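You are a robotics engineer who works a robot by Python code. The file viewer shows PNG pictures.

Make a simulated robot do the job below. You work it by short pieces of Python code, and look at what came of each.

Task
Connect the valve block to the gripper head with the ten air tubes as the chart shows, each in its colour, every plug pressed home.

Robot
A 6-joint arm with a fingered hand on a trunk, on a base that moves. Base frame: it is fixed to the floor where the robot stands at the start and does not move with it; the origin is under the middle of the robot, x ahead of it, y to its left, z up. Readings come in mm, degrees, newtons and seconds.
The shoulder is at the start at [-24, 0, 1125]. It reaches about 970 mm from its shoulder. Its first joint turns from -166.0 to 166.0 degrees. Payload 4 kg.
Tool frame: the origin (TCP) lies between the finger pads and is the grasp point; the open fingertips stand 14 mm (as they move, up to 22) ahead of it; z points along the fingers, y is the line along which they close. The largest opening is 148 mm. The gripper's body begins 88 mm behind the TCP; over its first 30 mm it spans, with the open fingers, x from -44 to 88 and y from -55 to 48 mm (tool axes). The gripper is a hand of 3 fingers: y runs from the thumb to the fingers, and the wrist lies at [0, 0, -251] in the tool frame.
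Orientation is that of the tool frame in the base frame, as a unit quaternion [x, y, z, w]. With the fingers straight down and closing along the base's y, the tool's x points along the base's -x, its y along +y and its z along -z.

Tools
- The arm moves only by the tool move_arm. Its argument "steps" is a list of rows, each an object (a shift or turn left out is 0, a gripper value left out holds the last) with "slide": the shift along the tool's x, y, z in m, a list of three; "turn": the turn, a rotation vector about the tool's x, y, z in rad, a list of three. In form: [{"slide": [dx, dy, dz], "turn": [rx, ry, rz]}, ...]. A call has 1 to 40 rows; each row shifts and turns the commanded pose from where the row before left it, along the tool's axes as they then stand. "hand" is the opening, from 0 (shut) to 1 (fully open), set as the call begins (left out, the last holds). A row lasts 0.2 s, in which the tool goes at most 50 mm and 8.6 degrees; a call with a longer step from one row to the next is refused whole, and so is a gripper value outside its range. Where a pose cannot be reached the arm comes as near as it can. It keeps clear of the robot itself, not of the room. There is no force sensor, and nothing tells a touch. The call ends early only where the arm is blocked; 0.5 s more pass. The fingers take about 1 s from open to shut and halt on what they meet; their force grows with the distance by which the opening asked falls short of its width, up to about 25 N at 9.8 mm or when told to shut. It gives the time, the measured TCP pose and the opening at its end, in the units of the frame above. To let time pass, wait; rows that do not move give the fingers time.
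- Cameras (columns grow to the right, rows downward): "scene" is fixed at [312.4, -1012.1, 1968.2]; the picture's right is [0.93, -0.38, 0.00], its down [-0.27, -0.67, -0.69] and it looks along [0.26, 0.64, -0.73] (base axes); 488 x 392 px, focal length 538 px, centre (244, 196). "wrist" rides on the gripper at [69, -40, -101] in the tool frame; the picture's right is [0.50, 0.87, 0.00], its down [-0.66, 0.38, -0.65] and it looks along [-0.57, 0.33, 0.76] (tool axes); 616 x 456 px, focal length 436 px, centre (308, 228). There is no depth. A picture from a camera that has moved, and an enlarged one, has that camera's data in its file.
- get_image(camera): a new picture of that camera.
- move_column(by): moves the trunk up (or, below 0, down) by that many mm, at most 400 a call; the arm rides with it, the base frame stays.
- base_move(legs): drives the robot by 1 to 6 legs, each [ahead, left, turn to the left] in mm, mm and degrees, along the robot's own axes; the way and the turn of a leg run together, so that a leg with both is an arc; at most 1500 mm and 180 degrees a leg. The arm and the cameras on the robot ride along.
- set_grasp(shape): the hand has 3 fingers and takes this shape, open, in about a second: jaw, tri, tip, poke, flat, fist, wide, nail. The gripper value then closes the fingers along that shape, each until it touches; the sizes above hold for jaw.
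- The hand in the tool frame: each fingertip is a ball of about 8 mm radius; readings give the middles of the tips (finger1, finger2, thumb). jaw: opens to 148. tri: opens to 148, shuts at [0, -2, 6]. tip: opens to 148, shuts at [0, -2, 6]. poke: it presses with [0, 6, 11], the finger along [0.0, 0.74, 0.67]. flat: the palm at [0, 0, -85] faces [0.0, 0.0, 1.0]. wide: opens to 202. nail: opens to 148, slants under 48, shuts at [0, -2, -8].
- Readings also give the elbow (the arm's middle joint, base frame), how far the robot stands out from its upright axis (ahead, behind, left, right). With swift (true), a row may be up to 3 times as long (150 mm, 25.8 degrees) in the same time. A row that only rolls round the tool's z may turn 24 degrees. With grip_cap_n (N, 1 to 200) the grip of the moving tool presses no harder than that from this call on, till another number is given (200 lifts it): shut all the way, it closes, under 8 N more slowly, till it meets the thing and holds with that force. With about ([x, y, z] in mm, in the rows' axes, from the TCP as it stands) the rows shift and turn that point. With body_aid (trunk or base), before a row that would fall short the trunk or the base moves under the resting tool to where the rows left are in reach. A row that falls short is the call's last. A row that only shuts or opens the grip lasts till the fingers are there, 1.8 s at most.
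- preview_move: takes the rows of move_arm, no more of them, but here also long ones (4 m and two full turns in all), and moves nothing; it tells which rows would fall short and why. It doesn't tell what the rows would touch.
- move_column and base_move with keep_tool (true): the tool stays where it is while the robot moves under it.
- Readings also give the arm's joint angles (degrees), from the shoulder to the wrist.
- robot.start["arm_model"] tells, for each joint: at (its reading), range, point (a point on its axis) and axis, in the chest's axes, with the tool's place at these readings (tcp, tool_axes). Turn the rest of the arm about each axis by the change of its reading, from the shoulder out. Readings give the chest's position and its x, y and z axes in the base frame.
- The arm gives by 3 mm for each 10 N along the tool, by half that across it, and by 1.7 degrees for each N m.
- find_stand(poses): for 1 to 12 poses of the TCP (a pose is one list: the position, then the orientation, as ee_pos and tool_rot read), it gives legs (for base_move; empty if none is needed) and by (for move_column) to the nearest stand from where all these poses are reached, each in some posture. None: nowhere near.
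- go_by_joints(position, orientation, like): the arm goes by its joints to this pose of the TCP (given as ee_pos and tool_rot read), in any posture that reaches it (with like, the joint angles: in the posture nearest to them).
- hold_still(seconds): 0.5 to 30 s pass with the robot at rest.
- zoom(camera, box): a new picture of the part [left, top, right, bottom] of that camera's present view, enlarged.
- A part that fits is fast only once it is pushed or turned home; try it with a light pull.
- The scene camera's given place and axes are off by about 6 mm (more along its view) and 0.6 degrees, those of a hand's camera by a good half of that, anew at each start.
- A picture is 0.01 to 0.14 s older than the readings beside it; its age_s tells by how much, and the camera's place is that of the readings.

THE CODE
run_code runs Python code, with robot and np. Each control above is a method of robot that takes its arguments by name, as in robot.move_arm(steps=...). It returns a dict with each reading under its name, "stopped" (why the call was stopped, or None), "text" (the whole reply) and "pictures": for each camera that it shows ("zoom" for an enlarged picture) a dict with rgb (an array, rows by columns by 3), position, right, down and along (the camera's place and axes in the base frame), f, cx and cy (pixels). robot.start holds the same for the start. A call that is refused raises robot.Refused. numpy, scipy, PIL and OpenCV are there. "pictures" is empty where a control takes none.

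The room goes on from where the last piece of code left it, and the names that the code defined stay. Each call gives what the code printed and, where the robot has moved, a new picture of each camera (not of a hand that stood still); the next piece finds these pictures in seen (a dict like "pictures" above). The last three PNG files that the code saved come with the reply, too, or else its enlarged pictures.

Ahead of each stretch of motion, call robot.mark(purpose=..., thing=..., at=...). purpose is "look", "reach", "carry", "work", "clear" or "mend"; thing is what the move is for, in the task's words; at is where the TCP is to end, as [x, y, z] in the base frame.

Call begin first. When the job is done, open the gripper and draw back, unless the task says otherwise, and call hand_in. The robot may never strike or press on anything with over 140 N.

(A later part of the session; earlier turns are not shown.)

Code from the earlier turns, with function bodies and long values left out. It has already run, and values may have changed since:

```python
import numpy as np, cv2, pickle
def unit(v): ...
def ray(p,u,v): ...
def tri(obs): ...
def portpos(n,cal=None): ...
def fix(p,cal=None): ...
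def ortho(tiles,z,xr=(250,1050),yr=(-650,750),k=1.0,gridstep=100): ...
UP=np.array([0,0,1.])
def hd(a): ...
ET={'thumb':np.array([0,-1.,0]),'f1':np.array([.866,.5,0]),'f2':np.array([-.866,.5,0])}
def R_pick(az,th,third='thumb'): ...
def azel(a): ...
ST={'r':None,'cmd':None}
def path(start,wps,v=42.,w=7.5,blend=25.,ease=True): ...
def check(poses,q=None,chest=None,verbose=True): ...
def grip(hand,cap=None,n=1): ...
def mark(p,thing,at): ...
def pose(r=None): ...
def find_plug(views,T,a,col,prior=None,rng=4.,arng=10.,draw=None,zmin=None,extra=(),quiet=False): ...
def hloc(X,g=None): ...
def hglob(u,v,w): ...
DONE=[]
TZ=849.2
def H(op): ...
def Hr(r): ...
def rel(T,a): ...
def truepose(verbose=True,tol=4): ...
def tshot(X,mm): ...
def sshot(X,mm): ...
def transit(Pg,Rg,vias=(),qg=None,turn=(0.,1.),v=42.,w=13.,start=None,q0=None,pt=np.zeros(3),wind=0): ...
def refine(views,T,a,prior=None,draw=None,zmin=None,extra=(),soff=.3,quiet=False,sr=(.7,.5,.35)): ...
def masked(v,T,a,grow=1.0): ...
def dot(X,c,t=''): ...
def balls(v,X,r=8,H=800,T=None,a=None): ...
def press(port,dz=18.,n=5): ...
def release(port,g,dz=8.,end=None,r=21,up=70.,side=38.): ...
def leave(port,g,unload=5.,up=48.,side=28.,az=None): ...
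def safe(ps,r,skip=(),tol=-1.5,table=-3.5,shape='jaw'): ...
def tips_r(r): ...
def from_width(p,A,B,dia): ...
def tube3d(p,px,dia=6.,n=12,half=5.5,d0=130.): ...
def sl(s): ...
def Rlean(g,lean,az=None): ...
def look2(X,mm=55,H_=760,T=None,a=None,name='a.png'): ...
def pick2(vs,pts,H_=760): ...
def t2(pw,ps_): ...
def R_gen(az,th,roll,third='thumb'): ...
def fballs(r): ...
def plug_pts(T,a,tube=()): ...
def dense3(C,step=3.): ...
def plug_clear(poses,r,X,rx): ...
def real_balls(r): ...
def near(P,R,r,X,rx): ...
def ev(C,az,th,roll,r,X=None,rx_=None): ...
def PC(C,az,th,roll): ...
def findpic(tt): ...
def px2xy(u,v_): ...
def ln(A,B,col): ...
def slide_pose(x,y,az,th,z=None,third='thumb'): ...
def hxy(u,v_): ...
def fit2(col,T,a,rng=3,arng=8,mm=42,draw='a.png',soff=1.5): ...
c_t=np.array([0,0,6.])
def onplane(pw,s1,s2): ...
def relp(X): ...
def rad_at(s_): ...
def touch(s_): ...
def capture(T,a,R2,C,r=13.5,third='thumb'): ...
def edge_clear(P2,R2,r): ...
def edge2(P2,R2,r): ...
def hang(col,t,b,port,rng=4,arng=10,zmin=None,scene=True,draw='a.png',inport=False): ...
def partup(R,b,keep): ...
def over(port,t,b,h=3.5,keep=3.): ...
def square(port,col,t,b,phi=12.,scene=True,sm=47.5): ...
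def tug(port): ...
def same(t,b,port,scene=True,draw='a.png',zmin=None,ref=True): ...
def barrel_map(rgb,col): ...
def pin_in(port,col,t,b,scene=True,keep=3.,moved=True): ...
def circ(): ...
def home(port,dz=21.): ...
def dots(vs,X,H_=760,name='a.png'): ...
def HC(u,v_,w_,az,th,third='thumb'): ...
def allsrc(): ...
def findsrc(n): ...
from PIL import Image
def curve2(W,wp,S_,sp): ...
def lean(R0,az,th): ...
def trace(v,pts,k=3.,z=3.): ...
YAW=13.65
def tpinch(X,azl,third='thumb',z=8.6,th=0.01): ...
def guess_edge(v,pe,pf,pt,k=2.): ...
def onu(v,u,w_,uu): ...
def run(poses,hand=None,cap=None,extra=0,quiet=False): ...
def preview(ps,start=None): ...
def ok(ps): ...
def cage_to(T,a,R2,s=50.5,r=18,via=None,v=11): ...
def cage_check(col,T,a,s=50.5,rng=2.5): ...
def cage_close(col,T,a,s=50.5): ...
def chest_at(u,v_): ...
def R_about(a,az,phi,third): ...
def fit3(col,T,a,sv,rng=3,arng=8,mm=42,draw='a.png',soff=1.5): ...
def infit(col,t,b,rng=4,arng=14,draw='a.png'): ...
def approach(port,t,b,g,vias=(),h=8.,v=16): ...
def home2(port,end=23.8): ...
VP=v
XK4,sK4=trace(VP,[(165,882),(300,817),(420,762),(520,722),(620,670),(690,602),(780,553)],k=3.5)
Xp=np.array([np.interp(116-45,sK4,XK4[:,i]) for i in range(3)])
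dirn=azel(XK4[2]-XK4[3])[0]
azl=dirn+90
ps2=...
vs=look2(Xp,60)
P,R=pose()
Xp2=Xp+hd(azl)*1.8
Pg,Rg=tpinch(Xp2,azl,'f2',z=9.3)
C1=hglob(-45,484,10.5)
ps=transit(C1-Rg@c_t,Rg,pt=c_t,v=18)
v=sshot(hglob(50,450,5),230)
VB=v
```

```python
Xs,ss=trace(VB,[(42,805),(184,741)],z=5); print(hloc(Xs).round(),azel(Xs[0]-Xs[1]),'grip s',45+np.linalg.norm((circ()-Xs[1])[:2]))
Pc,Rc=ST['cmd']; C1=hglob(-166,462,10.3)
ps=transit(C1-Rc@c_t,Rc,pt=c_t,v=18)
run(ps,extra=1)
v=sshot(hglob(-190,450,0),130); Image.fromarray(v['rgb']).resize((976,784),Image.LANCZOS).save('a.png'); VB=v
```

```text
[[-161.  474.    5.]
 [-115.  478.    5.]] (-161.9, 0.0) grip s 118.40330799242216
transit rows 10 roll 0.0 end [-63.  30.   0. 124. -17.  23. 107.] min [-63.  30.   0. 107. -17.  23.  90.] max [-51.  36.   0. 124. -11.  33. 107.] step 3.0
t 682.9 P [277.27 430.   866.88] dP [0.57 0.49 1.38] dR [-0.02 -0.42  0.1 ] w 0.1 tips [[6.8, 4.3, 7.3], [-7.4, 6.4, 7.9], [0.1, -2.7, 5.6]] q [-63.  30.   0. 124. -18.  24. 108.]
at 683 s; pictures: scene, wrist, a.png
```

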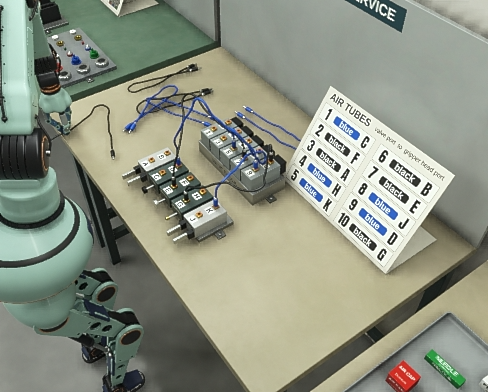

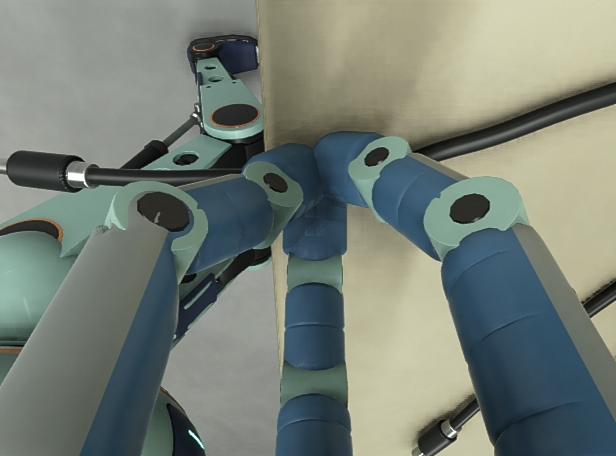

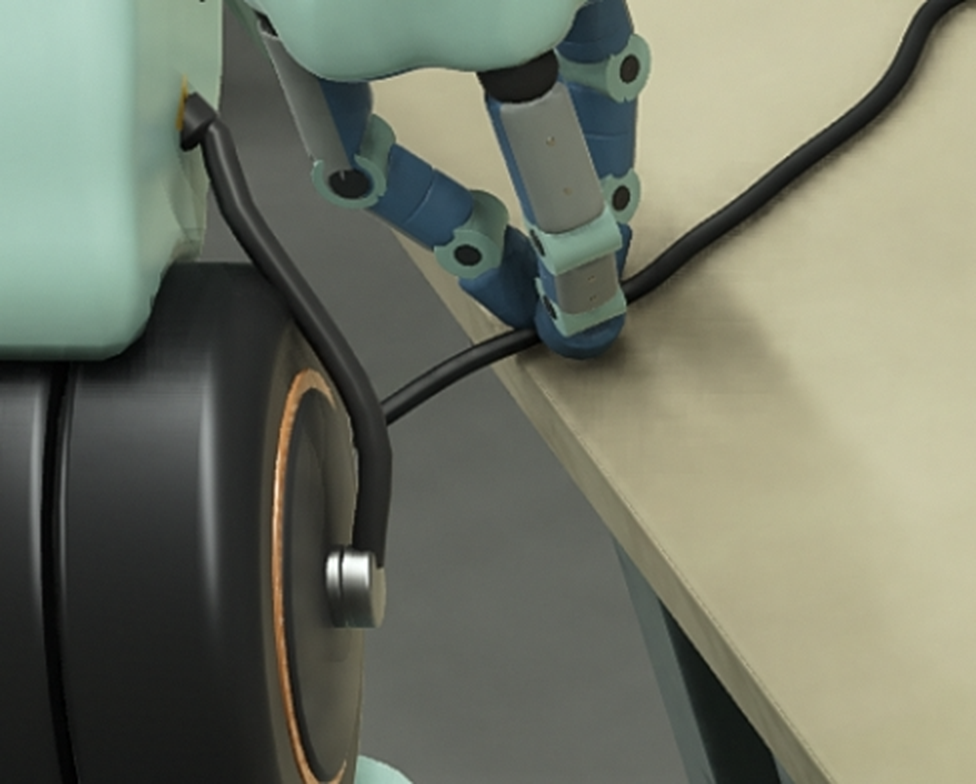

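```python
truepose(verbose=False); F=hglob(-236,457,-13); a=unit(hd(198)*np.cos(.45)-UP*np.sin(.45)); T=F+a*45
v1=tshot(T-a*30,45); T,a=find_plug([v1],T,a,'black',rng=9,arng=14); T,a=refine([v1],T,a,draw='b.png'); print(hloc(T-a*50),azel(a))
P,R=pose(); ST['cmd']=(P,R)
R2=R_pick(azel(a)[0],31); C=T-a*51; Pg=C-R2@c_t-R2[:,2]*14+UP*20
ps=safe(transit(Pg,R2,vias=[P+R@c_t+UP*22+hd(193)*8],turn=(.15,1.),pt=c_t,v=20,w=8),19); ok(ps)
mark('reach',ST['thing'],C)
run(ps,hand=Hr(19),cap=200,extra=1)
truepose(verbose=False)
vs=look2(T-a*35,55,T=T,a=a)
```

```text
plug [165.69 390.19 830.17] (-162.3, -15.3) scores [48.75 48.72 48.69] spread [0.09 0.02] off [-0. -0.]
refined [166.15 390.76 830.68] (-162.2, -15.8) n 131 inl 114 med 0.018 off [0. 0.] sd [0.16 0.23 0.28]
[-234.59  453.91   -4.9 ] (-162.2, -15.8)
transit rows 10 roll -34.0 end [-54.  35.   0. 117.  24.  48.  31.] min [-63.  27.   0. 117. -18.  24.  31.] max [-54.  35.   0. 125.  24.  48. 108.] step 14.0
[('table', (4.4, 'f20', 0)), ('plate', (258.9, 'f22', 0)), ('bar', (260.3, 'f22', 0)), ('carrier', (263.9, 'f22', 0))]
t 685.2 P [221.82 408.24 877.97] dP [-0.87 -0.66 -3.74] dR [ 0.28  0.01 -0.04] w 24.2 tips [[17.6, 9.4, 5.1], [-17.4, 9.7, 6.5], [0.5, -18.8, 5.5]] q [-54.  35.   0. 116.  24.  47.  30.]
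at 685 s; pictures: scene, wrist, b.png, a.png
```

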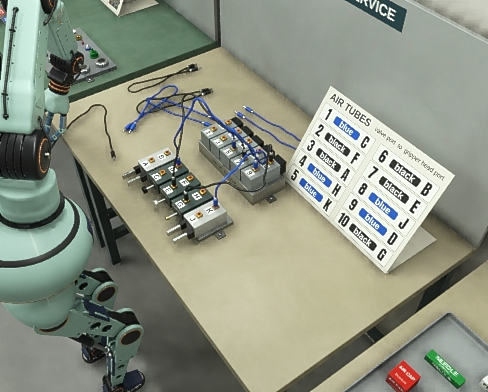

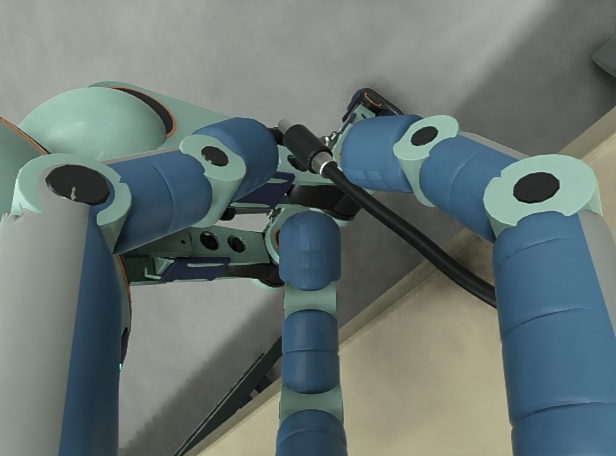

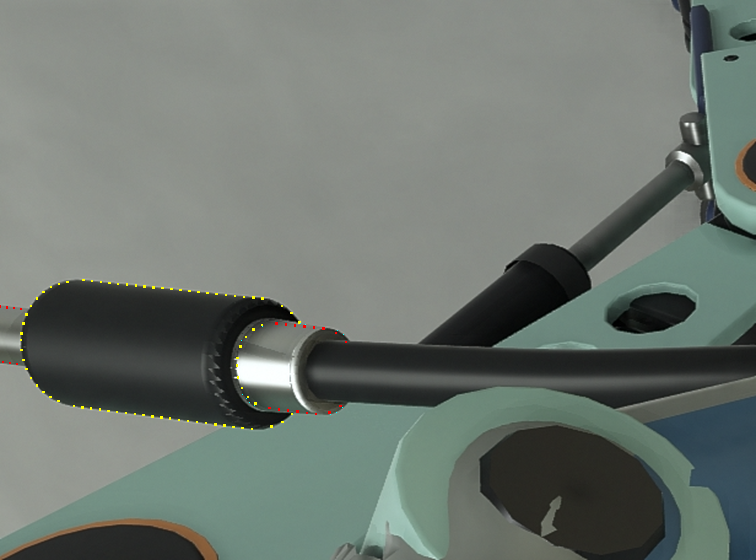

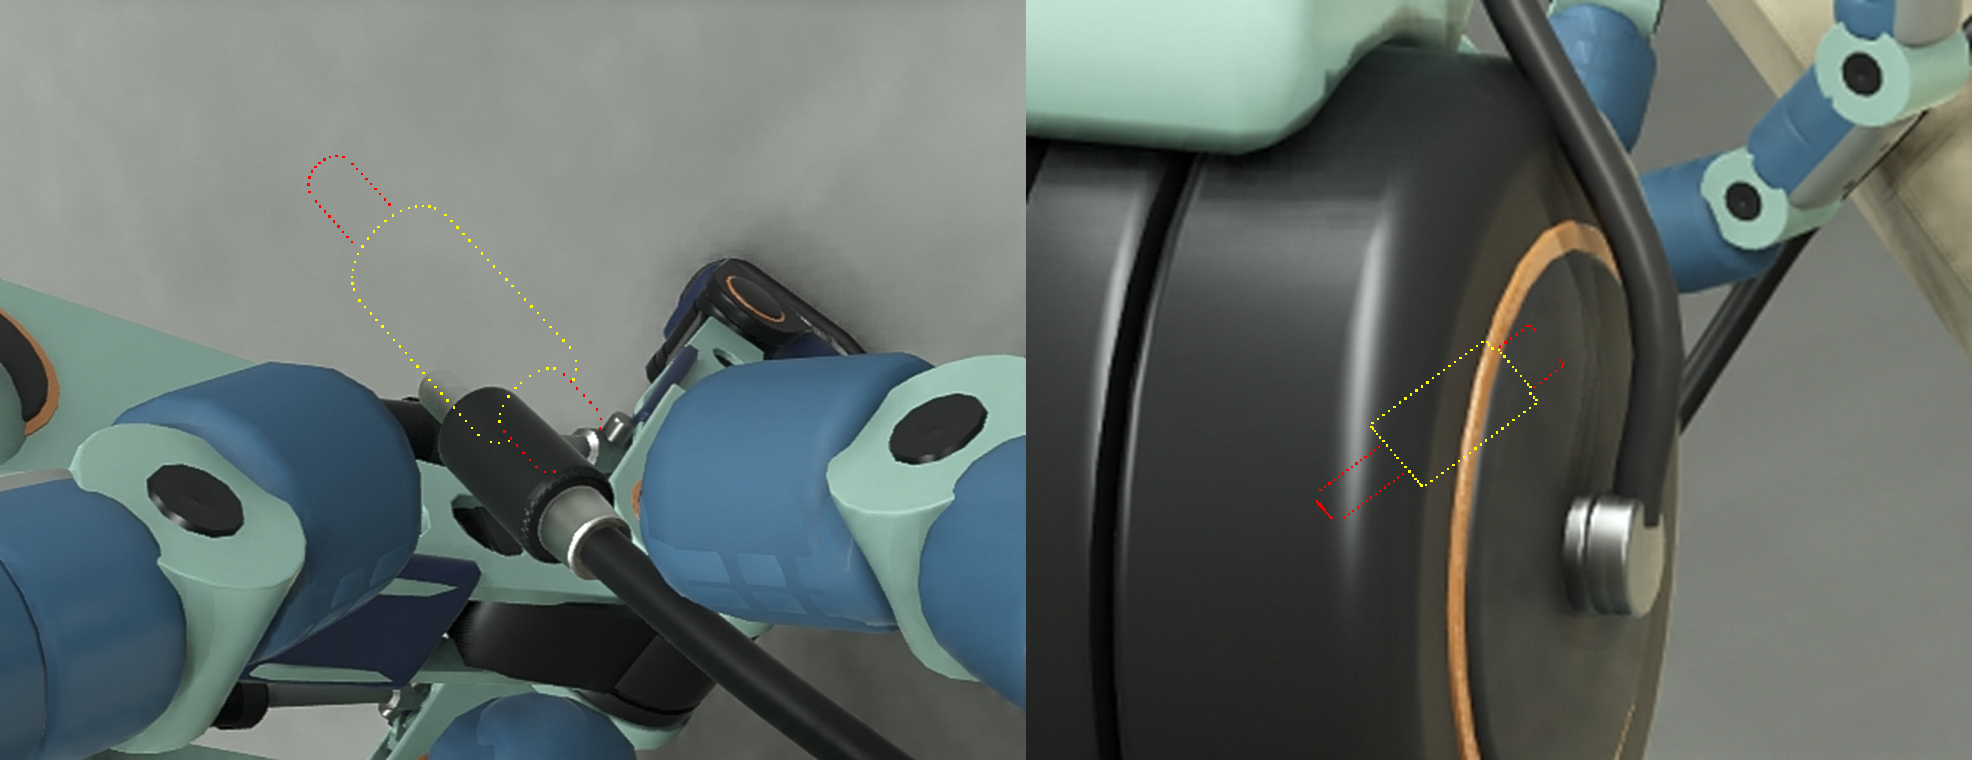

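```python
def seed1(v,pt,pf,wpx,k):
    D=13*v['f']/(wpx*k); o=np.array(v['position']); rt,rf=ray(v,pt[0]*k,pt[1]*k),ray(v,pf[0]*k,pf[1]*k); rt,rf=unit(rt),unit(rf)
    D=D/(unit(rt+rf)@np.array(v['along']))
    c=np.linalg.norm(rt-rf)*D; dd=np.sqrt(max(45**2-c*c,0)); F=o+rf*(D-dd*.42); T=o+rt*(D+dd*.58); a=unit(T-F); return F+a*45,a
def fit1(col,T,a,rng=4,arng=10,mm=40,draw='a.png'):
    v=tshot(T-a*25,mm); T,a=find_plug([v],T,a,col,rng=rng,arng=arng,quiet=True); T,a=refine([v],T,a,draw=draw)
    print('tip H',hloc(T).round(1),azel(a),'s50',hloc(T-a*50).round(1)); rel(T,a); return T,a
T,a=seed1(vs[0],(440,390),(600,547),108,vs[0]['rgb'].shape[0]/760); print(hloc(T-a*50),azel(a))
T,a=fit1('black',T,a)
Xe=tri([(vs[0],855*.6,730*.6),(vs[1],(1745-1026)*392/760,335*392/760)]); print(hloc(Xe[0]),Xe[1])
for az in (azel(a)[0],azel(a)[0]-8):
  for th in (12,18,24):
    R2=R_pick(az,th); C=T-a*50; print(round(az),th,'phi',np.degrees(np.arccos(R2[:,2]@a)).round(),(R2.T@a).round(2),capture(T,a,R2,C)[0].round(1),edge2(C-R2@c_t,R2,17))
```

```text
[-228.03  443.64  -13.55] (-143.8, -36.5)
refined [186.06 369.68 800.26] (-147.0, -32.8) n 125 inl 92 med 0.036 off [0. 0.] sd [0.07 0.29 0.52]
tip H [-268.2  425.3  -48.9] (-147.0, -32.8) s50 [-228.6  439.2  -21.8]
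f1: s 88.3 lat -28.5 up 24.7 z 19.6 | f2: s 79.4 lat 5.2 up 28.6 z 18.1 | th: s 72.4 lat -18.3 up 51.7 z 33.7 r [20.  19.9 18.8] tz [5.1 6.5 5.5]
[-203.68  448.97  -15.9 ] [np.float64(5.931864237198801), np.float64(5.931864237198749)]
-147 12 phi 45.0 [-0.   -0.71  0.7 ] 0.1 [27.3  6.1]
-147 18 phi 39.0 [-0.   -0.63  0.78] 2.0 [22.6  1.8]
-147 24 phi 33.0 [-0.   -0.55  0.84] 3.9 [17.7 -2.4]
-155 12 phi 45.0 [-0.12 -0.7   0.7 ] 0.3 [21.7  9.2]
-155 18 phi 39.0 [-0.12 -0.62  0.77] 2.2 [16.8  4.7]
-155 24 phi 34.0 [-0.12 -0.54  0.83] 4.1 [11.5 -0.3]
at 685 s; pictures: a.png
```

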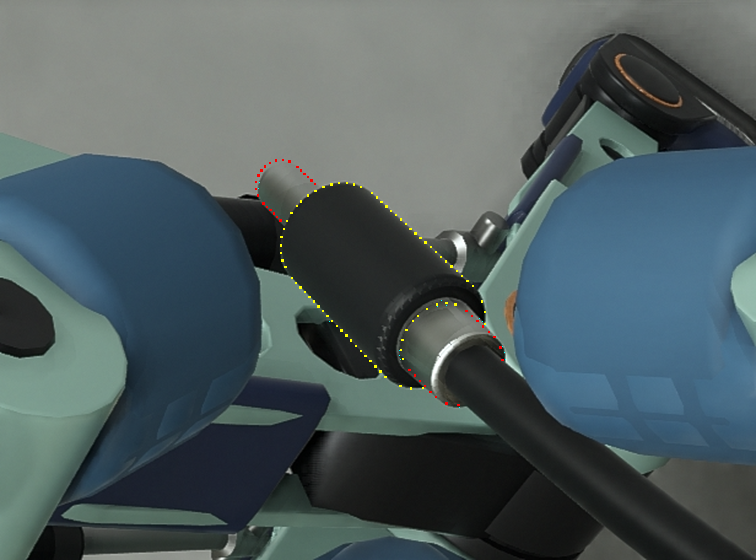

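```python
vh=tshot(T-a*25,40)
R2=R_pick(204,22); C=T-a*50; print(np.degrees(np.arccos(R2[:,2]@a)),capture(T,a,R2,C),edge2(C-R2@c_t,R2,17.5))
cage_to(T,a,R2,s=50,r=17.5,via=[C+UP*18+hd(24)*5])
truepose(verbose=False); T1,a1=fit1('black',T,a,rng=4,arng=8,draw='b.png')
T,a=fit3('black',T1,a1,vh,rng=3,arng=6); rel(T,a)
for TT,aa in ((T1,a1),(T,a)):
    P,R=pose(); d=circ()-(TT-aa*50); print('centre off: along',(d@aa).round(1),'tool xy',(R.T@(d-aa*(d@aa))).round(1))
```

```text
35.574099455246284 (np.float64(3.4896693145893547), array([55.36, 52.29, 42.35])) [12.4  1.5]
transit rows 7 roll -5.0 end [-58.  37.   0. 121.  18.  34.  31.] min [-58.  35.   0. 116.  18.  34.  30.] max [-54.  37.   0. 121.  24.  47.  31.] step 2.0
[(31.1, 'f20'), (25.1, 'f20'), (19.7, 'f20'), (15.1, 'f20'), (10.5, 'th0'), (2.8, 'th0'), (0.1, 'th0')]
[('table', (0.1, 'f21', 6)), ('plate', (252.2, 'f22', 4)), ('bar', (253.8, 'f22', 4)), ('carrier', (259.9, 'f22', 4))]
t 687.1 P [222.12 394.46 832.37] dP [-1.23  0.97 -0.55] dR [-0.29  0.27 -0.42] w 18.9 tips [[14.6, 8.3, 5.4], [-15.5, 9.3, 5.7], [-0.1, -16.9, 6.2]] q [-58.  38.   0. 121.  18.  34.  32.]
refined [185.69 364.92 784.44] (-148.6, -39.3) n 53 inl 37 med 0.094 off [0. 0.] sd [0.08 0.88 1.6 ]
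tip H [-269.7  420.7  -64.8] (-148.6, -39.3) s50 [-232.8  432.5  -33.1]
f1: s 67.0 lat -19.9 up -3.5 z -25.0 | f2: s 64.1 lat 10.0 up -1.8 z -25.6 | th: s 53.0 lat -8.6 up 19.5 z -16.1 r [16.8 18.1 16.9] tz [5.4 5.7 6.2]
refined [185.89 369.85 799.42] (-146.0, -34.2) n 200 inl 147 med 0.06 off [-0.11  0.68] sd [0.05 0.27 0.49]
tip H [-268.3  425.5  -49.8] (-146.0, -34.2) s50 [-229.6  439.9  -21.7]
f1: s 56.9 lat -13.5 up -8.7 z -25.0 | f2: s 52.7 lat 16.3 up -6.6 z -25.6 | th: s 40.5 lat -3.3 up 13.2 z -16.1 r [16.8 18.1 16.9] tz [5.4 5.7 6.2]
centre off: along -11.3 tool xy [ 5.5 -4.9 -1.9]
centre off: along -0.0 tool xy [-0.   0.6  0.4]
at 687 s; pictures: scene, wrist, b.png, a.png
```

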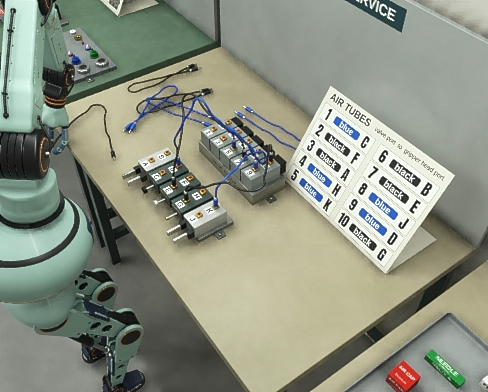

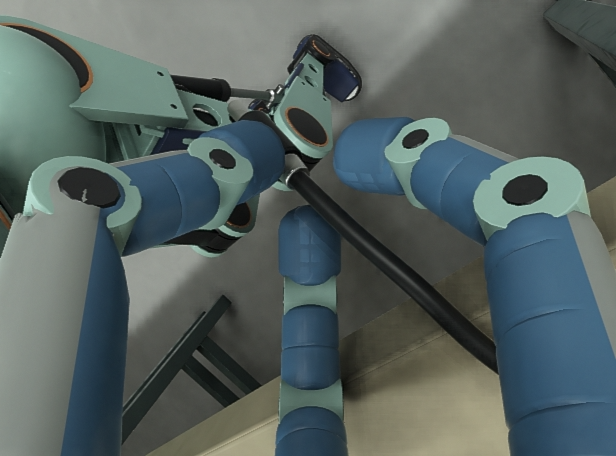

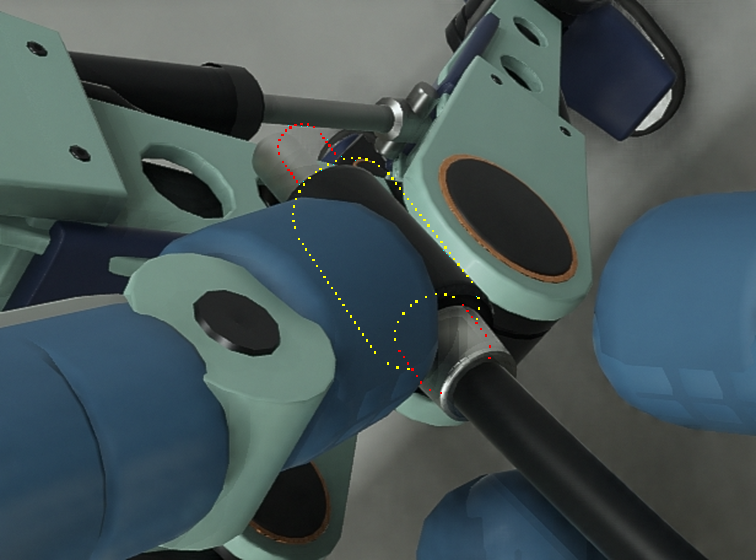

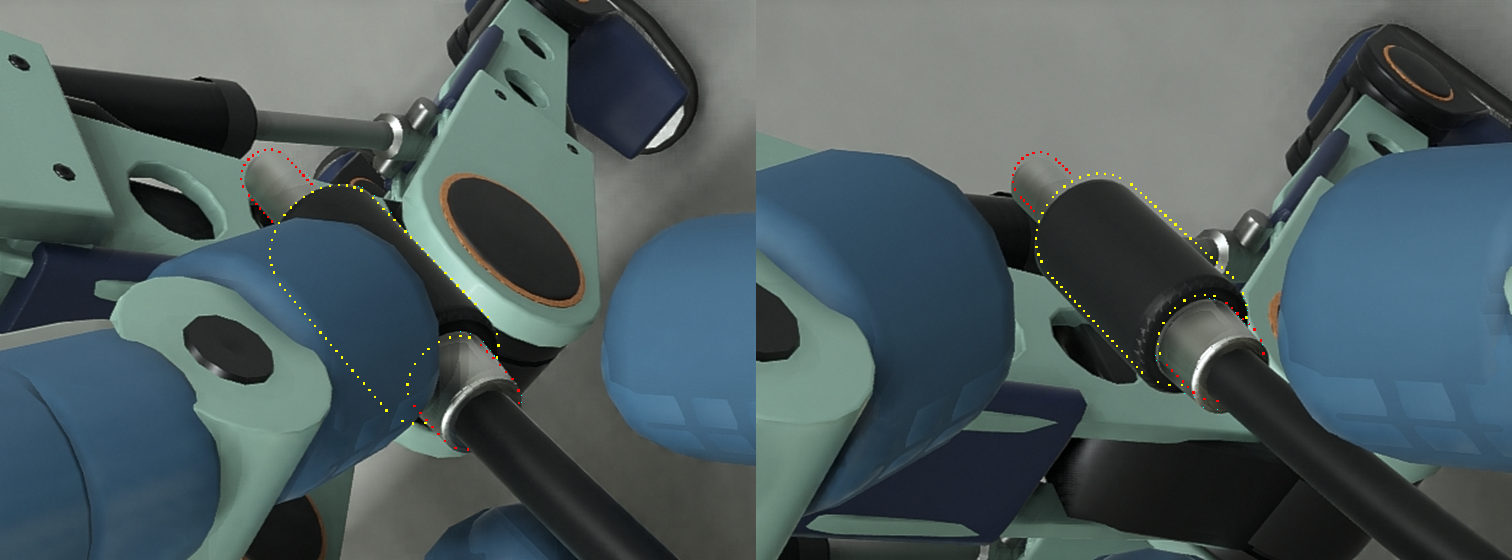

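```python
grip(0,14)
b=unit(np.array([0,0,1.])+ET['thumb']*np.tan(np.radians(25))); t=c_t+b*53
t,b=infit('black',t,b,rng=6,arng=16)
```

```text
t 688.4 P [222.17 394.55 832.46] dP [-1.18  1.06 -0.46] dR [-0.29  0.28 -0.44] w 0.0 tips [[8.4, 3.2, 8.5], [-9.6, 3.3, 9.0], [0.0, -10.4, 5.9]] q [-58.  38.   0. 121.  18.  34.  32.]
t [ -5.42 -24.54  54.75] b [-0.11 -0.44  0.89] phi 27.0 s 52.8
at 689 s; pictures: scene, wrist, a.png
```

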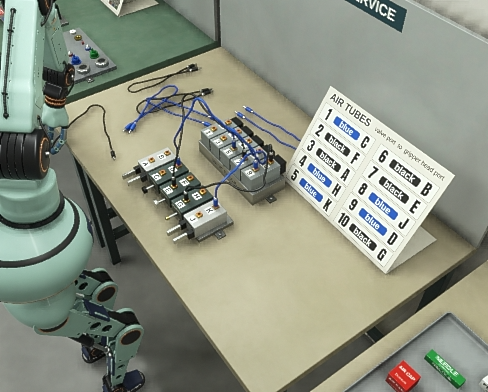

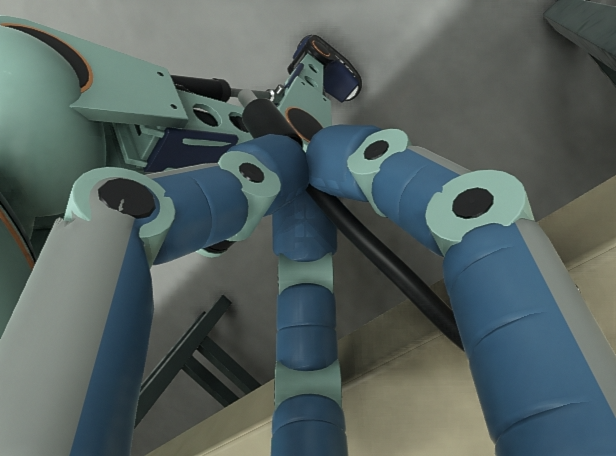

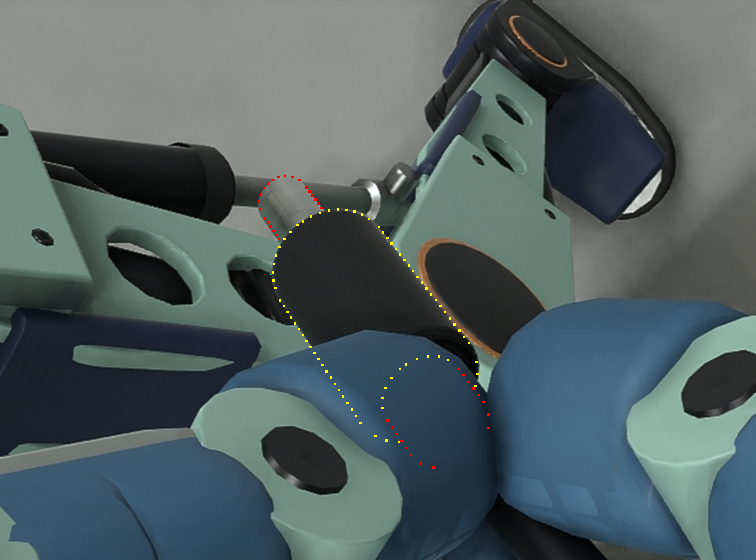

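```python
P,R=pose(); ST['cmd']=(P,R)
R1=lean(R_pick(310+YAW,0.01),130+YAW,14); C1=hglob(-208,365,265)
ps=transit(C1-R1@c_t,R1,vias=[hglob(-215,440,90),hglob(-165,430,300),hglob(-172,410,425),hglob(-212,385,410)],pt=c_t,v=40,turn=(.3,.85))
print(check(ps)[1][:,:2].round().tolist())
safe(ps,10); ok(ps)
mark('carry',ST['thing'],portpos('A')+UP*70)
run(ps,extra=1)
```

```text
transit rows 23 roll -123.0 end [-54. -16.   0. 131.   9.  57. -81.] min [-59. -18.   0. 100.   8.  34. -81.] max [-54.  38.   0. 131.  18.  86.  39.] step 12.0
rows 23 ik err 0.02 end [-54. -16.   0. 131.   9.  57. -81.] min [-59. -18.   0. 100.   8.  34. -81.] max [-54.  38.   0. 131.  18.  86.  39.] step 12.0
[[-58.0, 38.0], [-58.0, 37.0], [-58.0, 35.0], [-58.0, 33.0], [-58.0, 29.0], [-57.0, 25.0], [-57.0, 21.0], [-57.0, 18.0], [-56.0, 14.0], [-56.0, 11.0], [-56.0, 8.0], [-55.0, 4.0], [-55.0, 1.0], [-55.0, -2.0], [-56.0, -4.0], [-56.0, -7.0], [-58.0, -12.0], [-59.0, -16.0], [-58.0, -18.0], [-57.0, -18.0], [-56.0, -17.0], [-55.0, -17.0], [-55.0, -16.0], [-54.0, -16.0]]
[('table', (6.1, 'f21', 0)), ('plate', (260.3, 'f22', 1)), ('bar', (260.4, 'f22', 2)), ('carrier', (266.6, 'f22', 2))]
t 693.8 P [ 261.56  322.87 1121.17] dP [ 1.61 -1.61  1.15] dR [-0.17 -0.09  0.2 ] w 0.0 tips [[6.9, 3.2, 6.7], [-9.3, 1.7, 8.4], [-0.1, -8.0, 5.1]] q [-54. -16.   0. 131.   9.  58. -81.]
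at 695 s; pictures: scene, wrist
```

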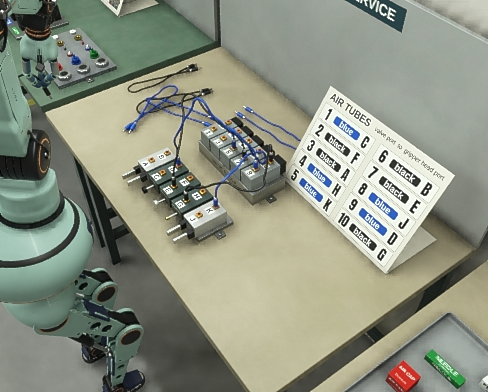

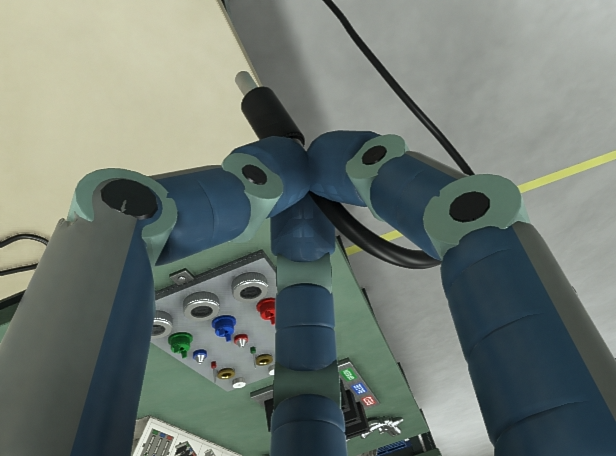

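```python
t,b=infit('black',t,b,draw='b.png')
approach('A',t,b,130+YAW,vias=[hglob(-130,265,160),hglob(-52,160,100)],h=12,v=30)
t,b=hang('black',t,b,'A',rng=5,arng=12)
```

```text
t [  0.16 -28.73  53.98] b [ 0.01 -0.55  0.84] phi 33.3 s 55.2
transit rows 14 roll -1.0 end [  12.   18.    0.  118.   23.   66. -159.] min [ -54.  -16.    0.  118.    9.   57. -159.] max [ 12.  18.   0. 136.  24.  66. -81.] step 10.0
[('plugD', (37.6, 'th2', 13)), ('fitA', (51.5, 'th0', 13)), ('mod', (59.7, 'th0', 13)), ('fitB', (61.1, 'th0', 13))]
t 700.5 P [494.31 136.12 988.89] dP [-1.54  1.78  1.57] dR [ 0.19 -0.3  -0.02] w 0.0 tips [[6.9, 3.2, 6.7], [-9.3, 1.7, 8.4], [-0.1, -8.0, 5.1]] q [  11.   18.    0.  118.   24.   66. -159.]
refined [492.56 139.87 928.96] (24.4, -87.0) n 247 inl 207 med 0.058 off [ 0.39 -0.13] sd [0.1  0.3  0.31]
t [ -1.26 -29.81  52.02] b [-0.03 -0.57  0.82] phi 34.7 tip-port [ 0.98  1.85 14.53] lean [2.74 1.25]
at 701 s; pictures: scene, wrist, b.png, a.png
```

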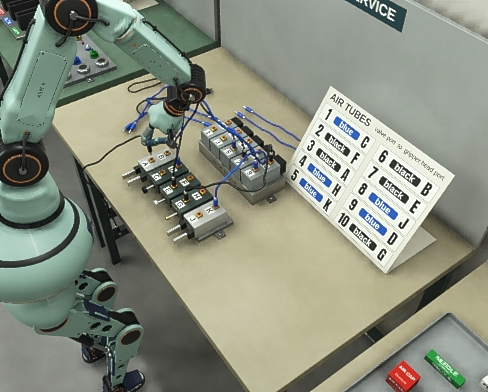

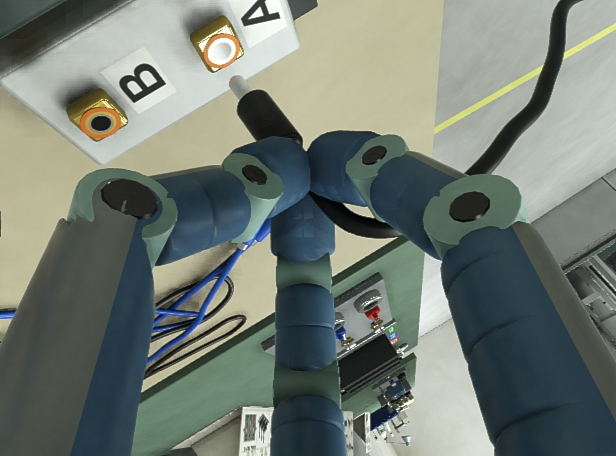

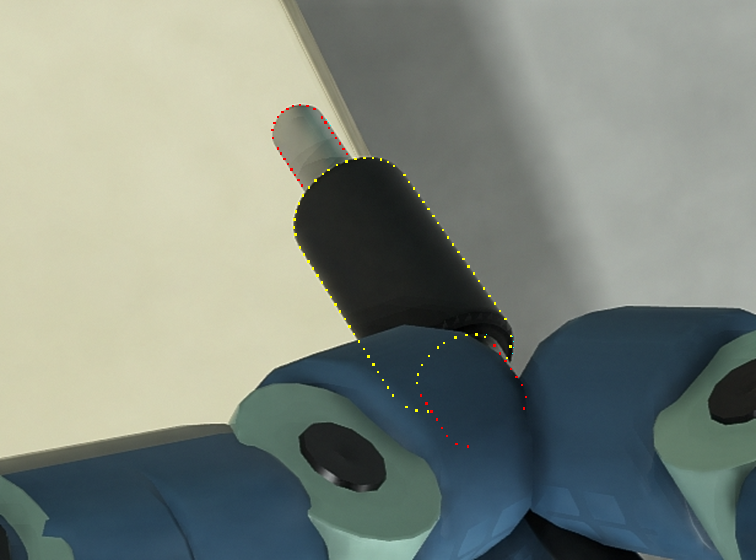

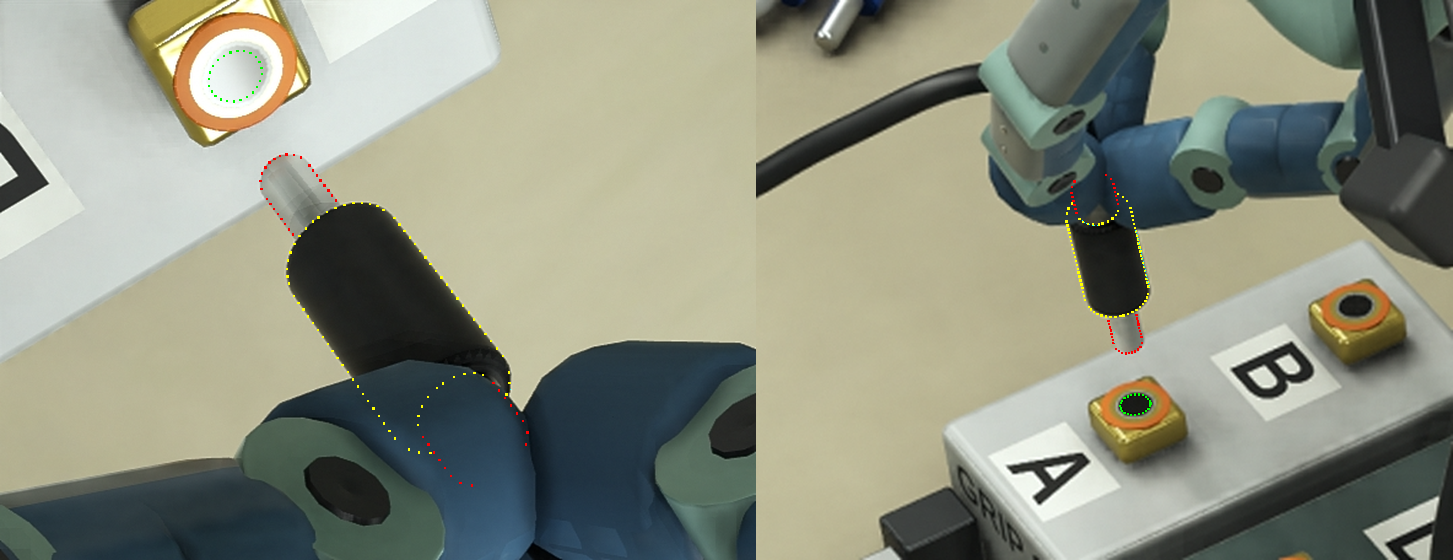

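```python
t,b=pin_in('A','black',t,b,moved=False); print(circ()-portpos('A'))
```

```text
moved [-0.4  -0.09  0.08] phi 34.9 tip-port [-0.58  1.54  2.62] lean [3.08 1.47]
refined [490.91 138.56 908.89] (68.9, -87.1) n 180 inl 144 med 0.042 off [ 0.57 -0.44] sd [0.12 0.33 0.34]
t [ -1.34 -27.51  52.07] b [-0.03 -0.54  0.84] phi 32.6 tip-port [-0.66  0.55 -5.53] lean [1.03 2.68]
[ 0.32 -1.91 47.78]
at 705 s; pictures: scene, wrist, a.png
```

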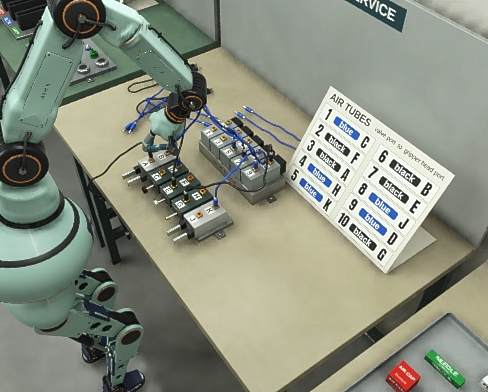

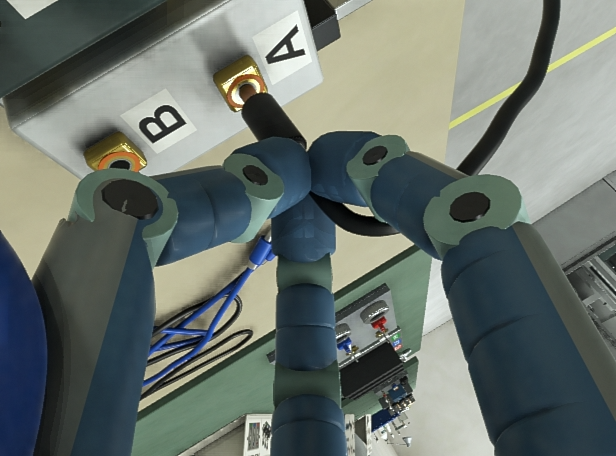

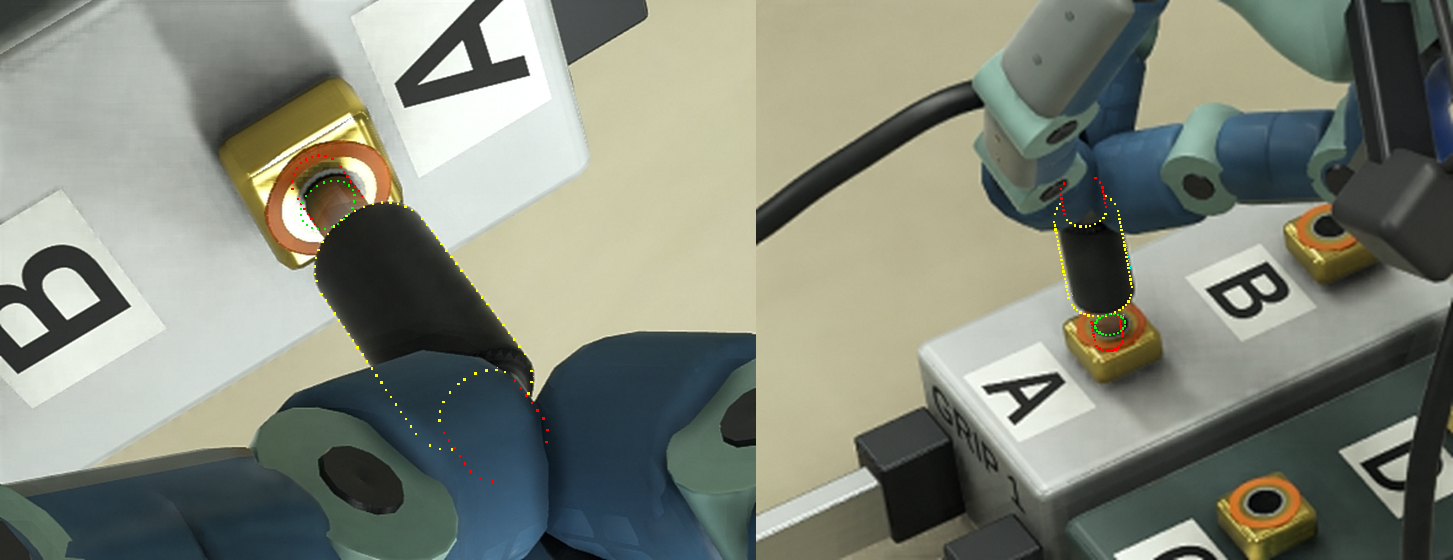

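```python
def sq_home(port,col,t,b):
    t,b=square(port,col,t,b,phi=12)
    P,R=pose(); d=P+R@t-portpos(port); assert np.hypot(*d[:2])<2.5 and d[2]<-3 and (R@b)[2]<-.985,'check the picture'
    home2(port); return t,b
t,b=sq_home('A','black',t,b)
```

```text
refined [491.1  138.29 906.36] (102.3, -88.9) n 182 inl 127 med 0.065 off [ 0.36 -0.25] sd [0.05 0.28 0.45]
t [ -0.73 -11.09  59.11] b [-0.03 -0.2   0.98] phi 11.6 tip-port [-0.48  0.28 -8.07] lean [-0.24  1.09]
top [ 0.39  0.47 45.9 ]
t 709.4 P [494.28 136.39 954.48] dP [ 1.95 -0.51 10.1 ] dR [-0.1  -0.35 -0.04] w 1.0 tips [[7.1, 4.0, 6.2], [-9.3, 4.5, 7.4], [-0.3, -5.8, 3.6]] q [   2.   11.    0.  129.   13.   42. -144.]
[ 0.79  0.93 34.82]
at 710 s; pictures: scene, wrist, a.png, b.png
```

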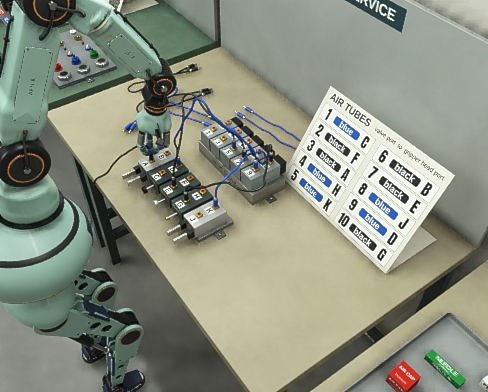

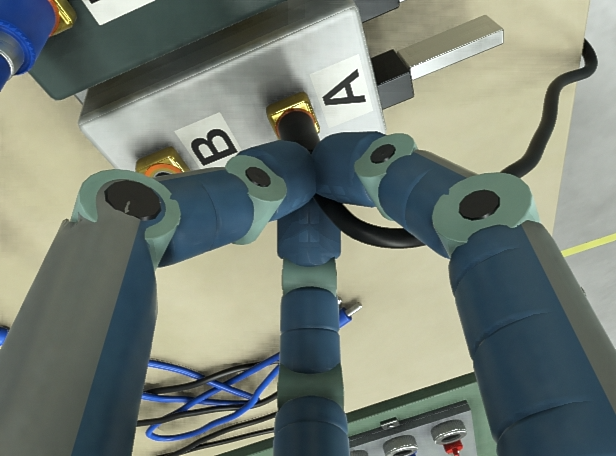

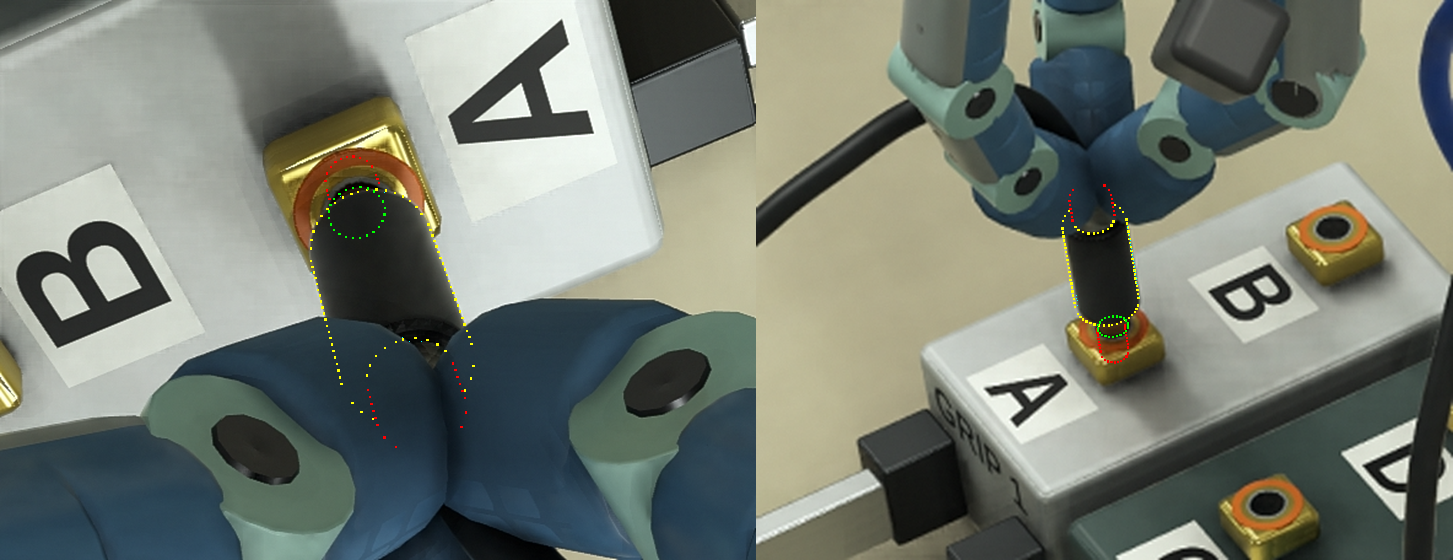

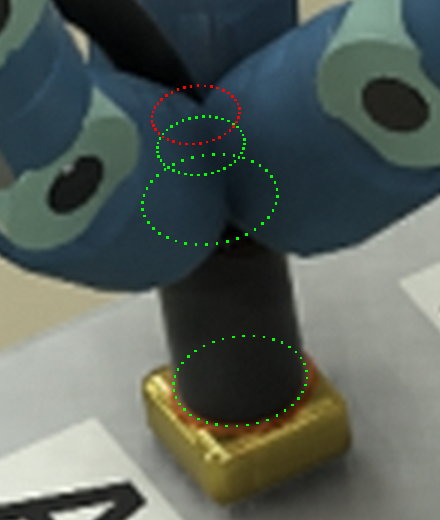

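```python
tug('A')
z=robot.zoom(camera='scene',box=[60,130,200,242])['pictures']['zoom']; Image.fromarray(np.clip((z['rgb']/255.)**.6*255,0,255).astype(np.uint8)).resize((1220,980),Image.LANCZOS).save('a.png'); ZZ=fix(z)
```

```text
t 711.0 P [493.36 137.28 958.68] dP [ 1.03  0.38 -0.29] dR [-0.29 -0.29 -0.02] w 0.0 tips [[7.6, 2.7, 7.2], [-9.4, 4.0, 7.8], [0.4, -6.3, 4.9]] q [   2.   10.    0.  130.   12.   42. -143.]
t 711.9 P [492.98 136.38 953.76] dP [ 0.64 -0.52  8.8 ] dR [-0.16 -0.43 -0.02] w 0.4 tips [[7.0, 4.0, 6.2], [-8.5, 4.5, 6.4], [-0.1, -7.1, 3.1]] q [   2.   11.    0.  130.   13.   42. -144.]
at 712 s; pictures: scene, wrist, b.png, a.png
```

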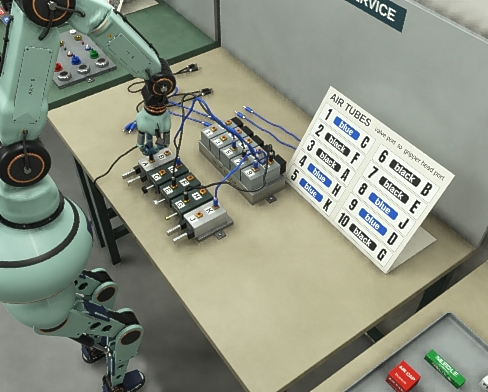

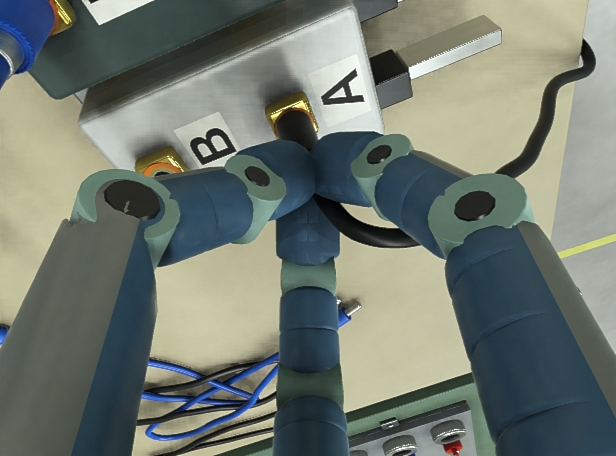

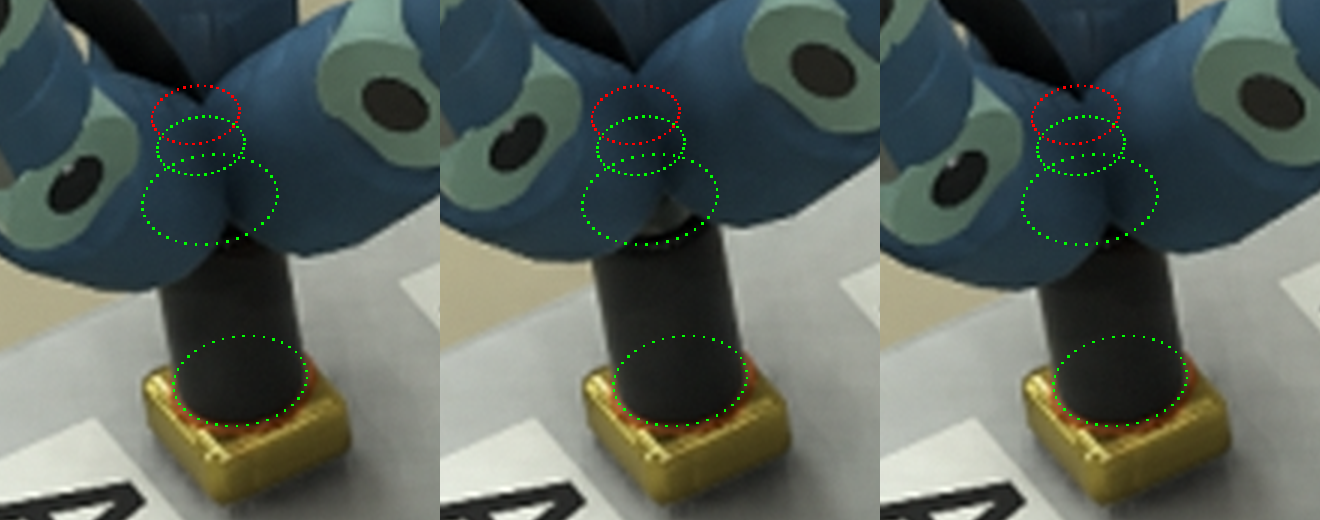

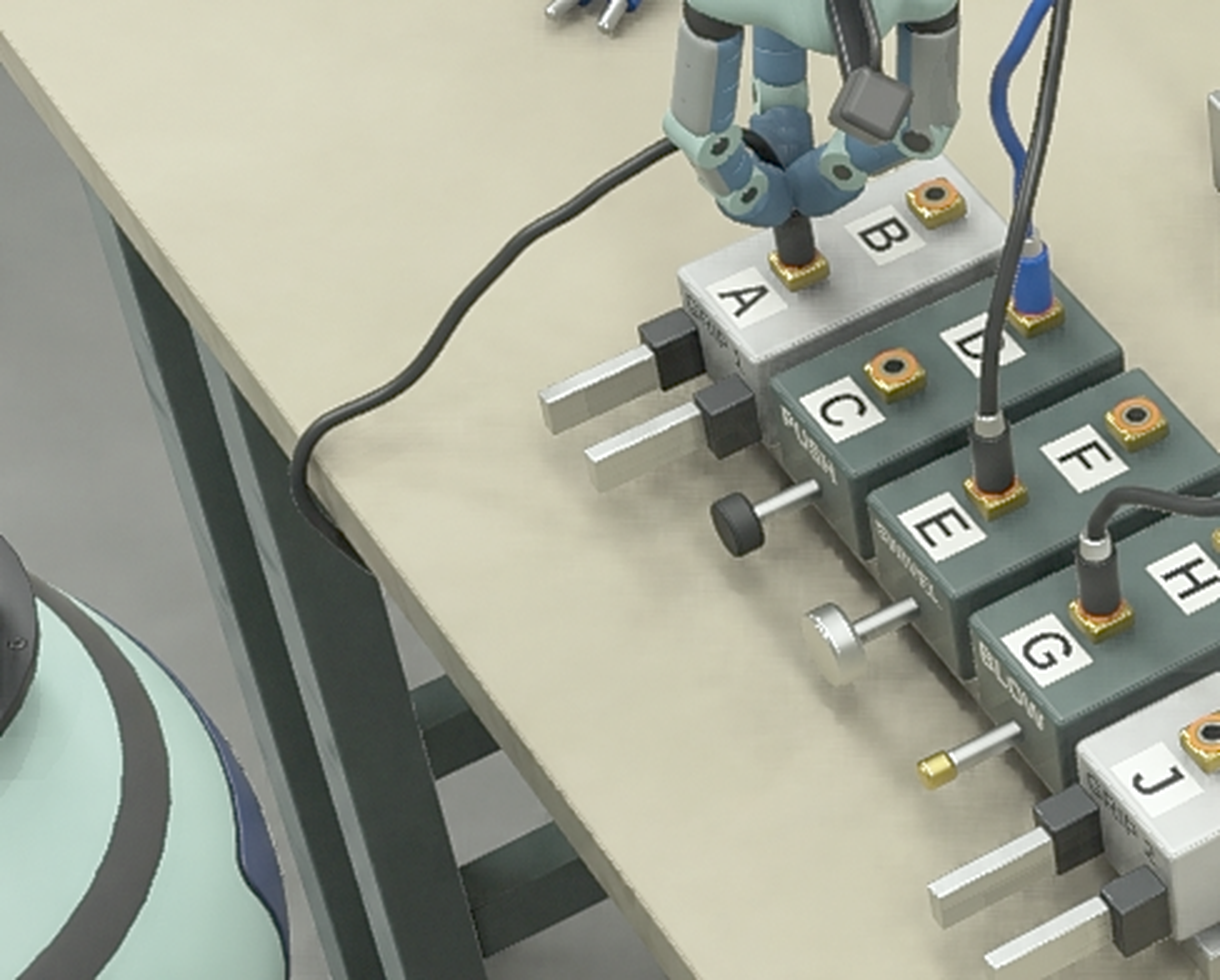

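```python
DONE.append('A')
ps=leave('A',0,unload=5,up=62,side=18,az=-36)
mark('clear',ST['thing'],ps[-1][0])
run(ps,hand=Hr(24),cap=200,extra=1)
z=robot.zoom(camera='scene',box=[60,130,200,242])['pictures']['zoom']; Image.fromarray(np.clip((z['rgb']/255.)**.6*255,0,255).astype(np.uint8)).resize((1220,980),Image.LANCZOS).save('a.png'); ZZ=fix(z)
```

```text
t 713.5 P [ 507.34  125.64 1010.16] dP [ 0.44 -0.68 -1.81] dR [-0.38 -0.2  -0.03] w 33.8 tips [[20.4, 13.0, 5.8], [-21.1, 12.1, 5.6], [-0.4, -24.1, 5.8]] q [   4.    5.    0.  125.   11.   52. -143.]
at 713 s; pictures: scene, wrist, a.png
```

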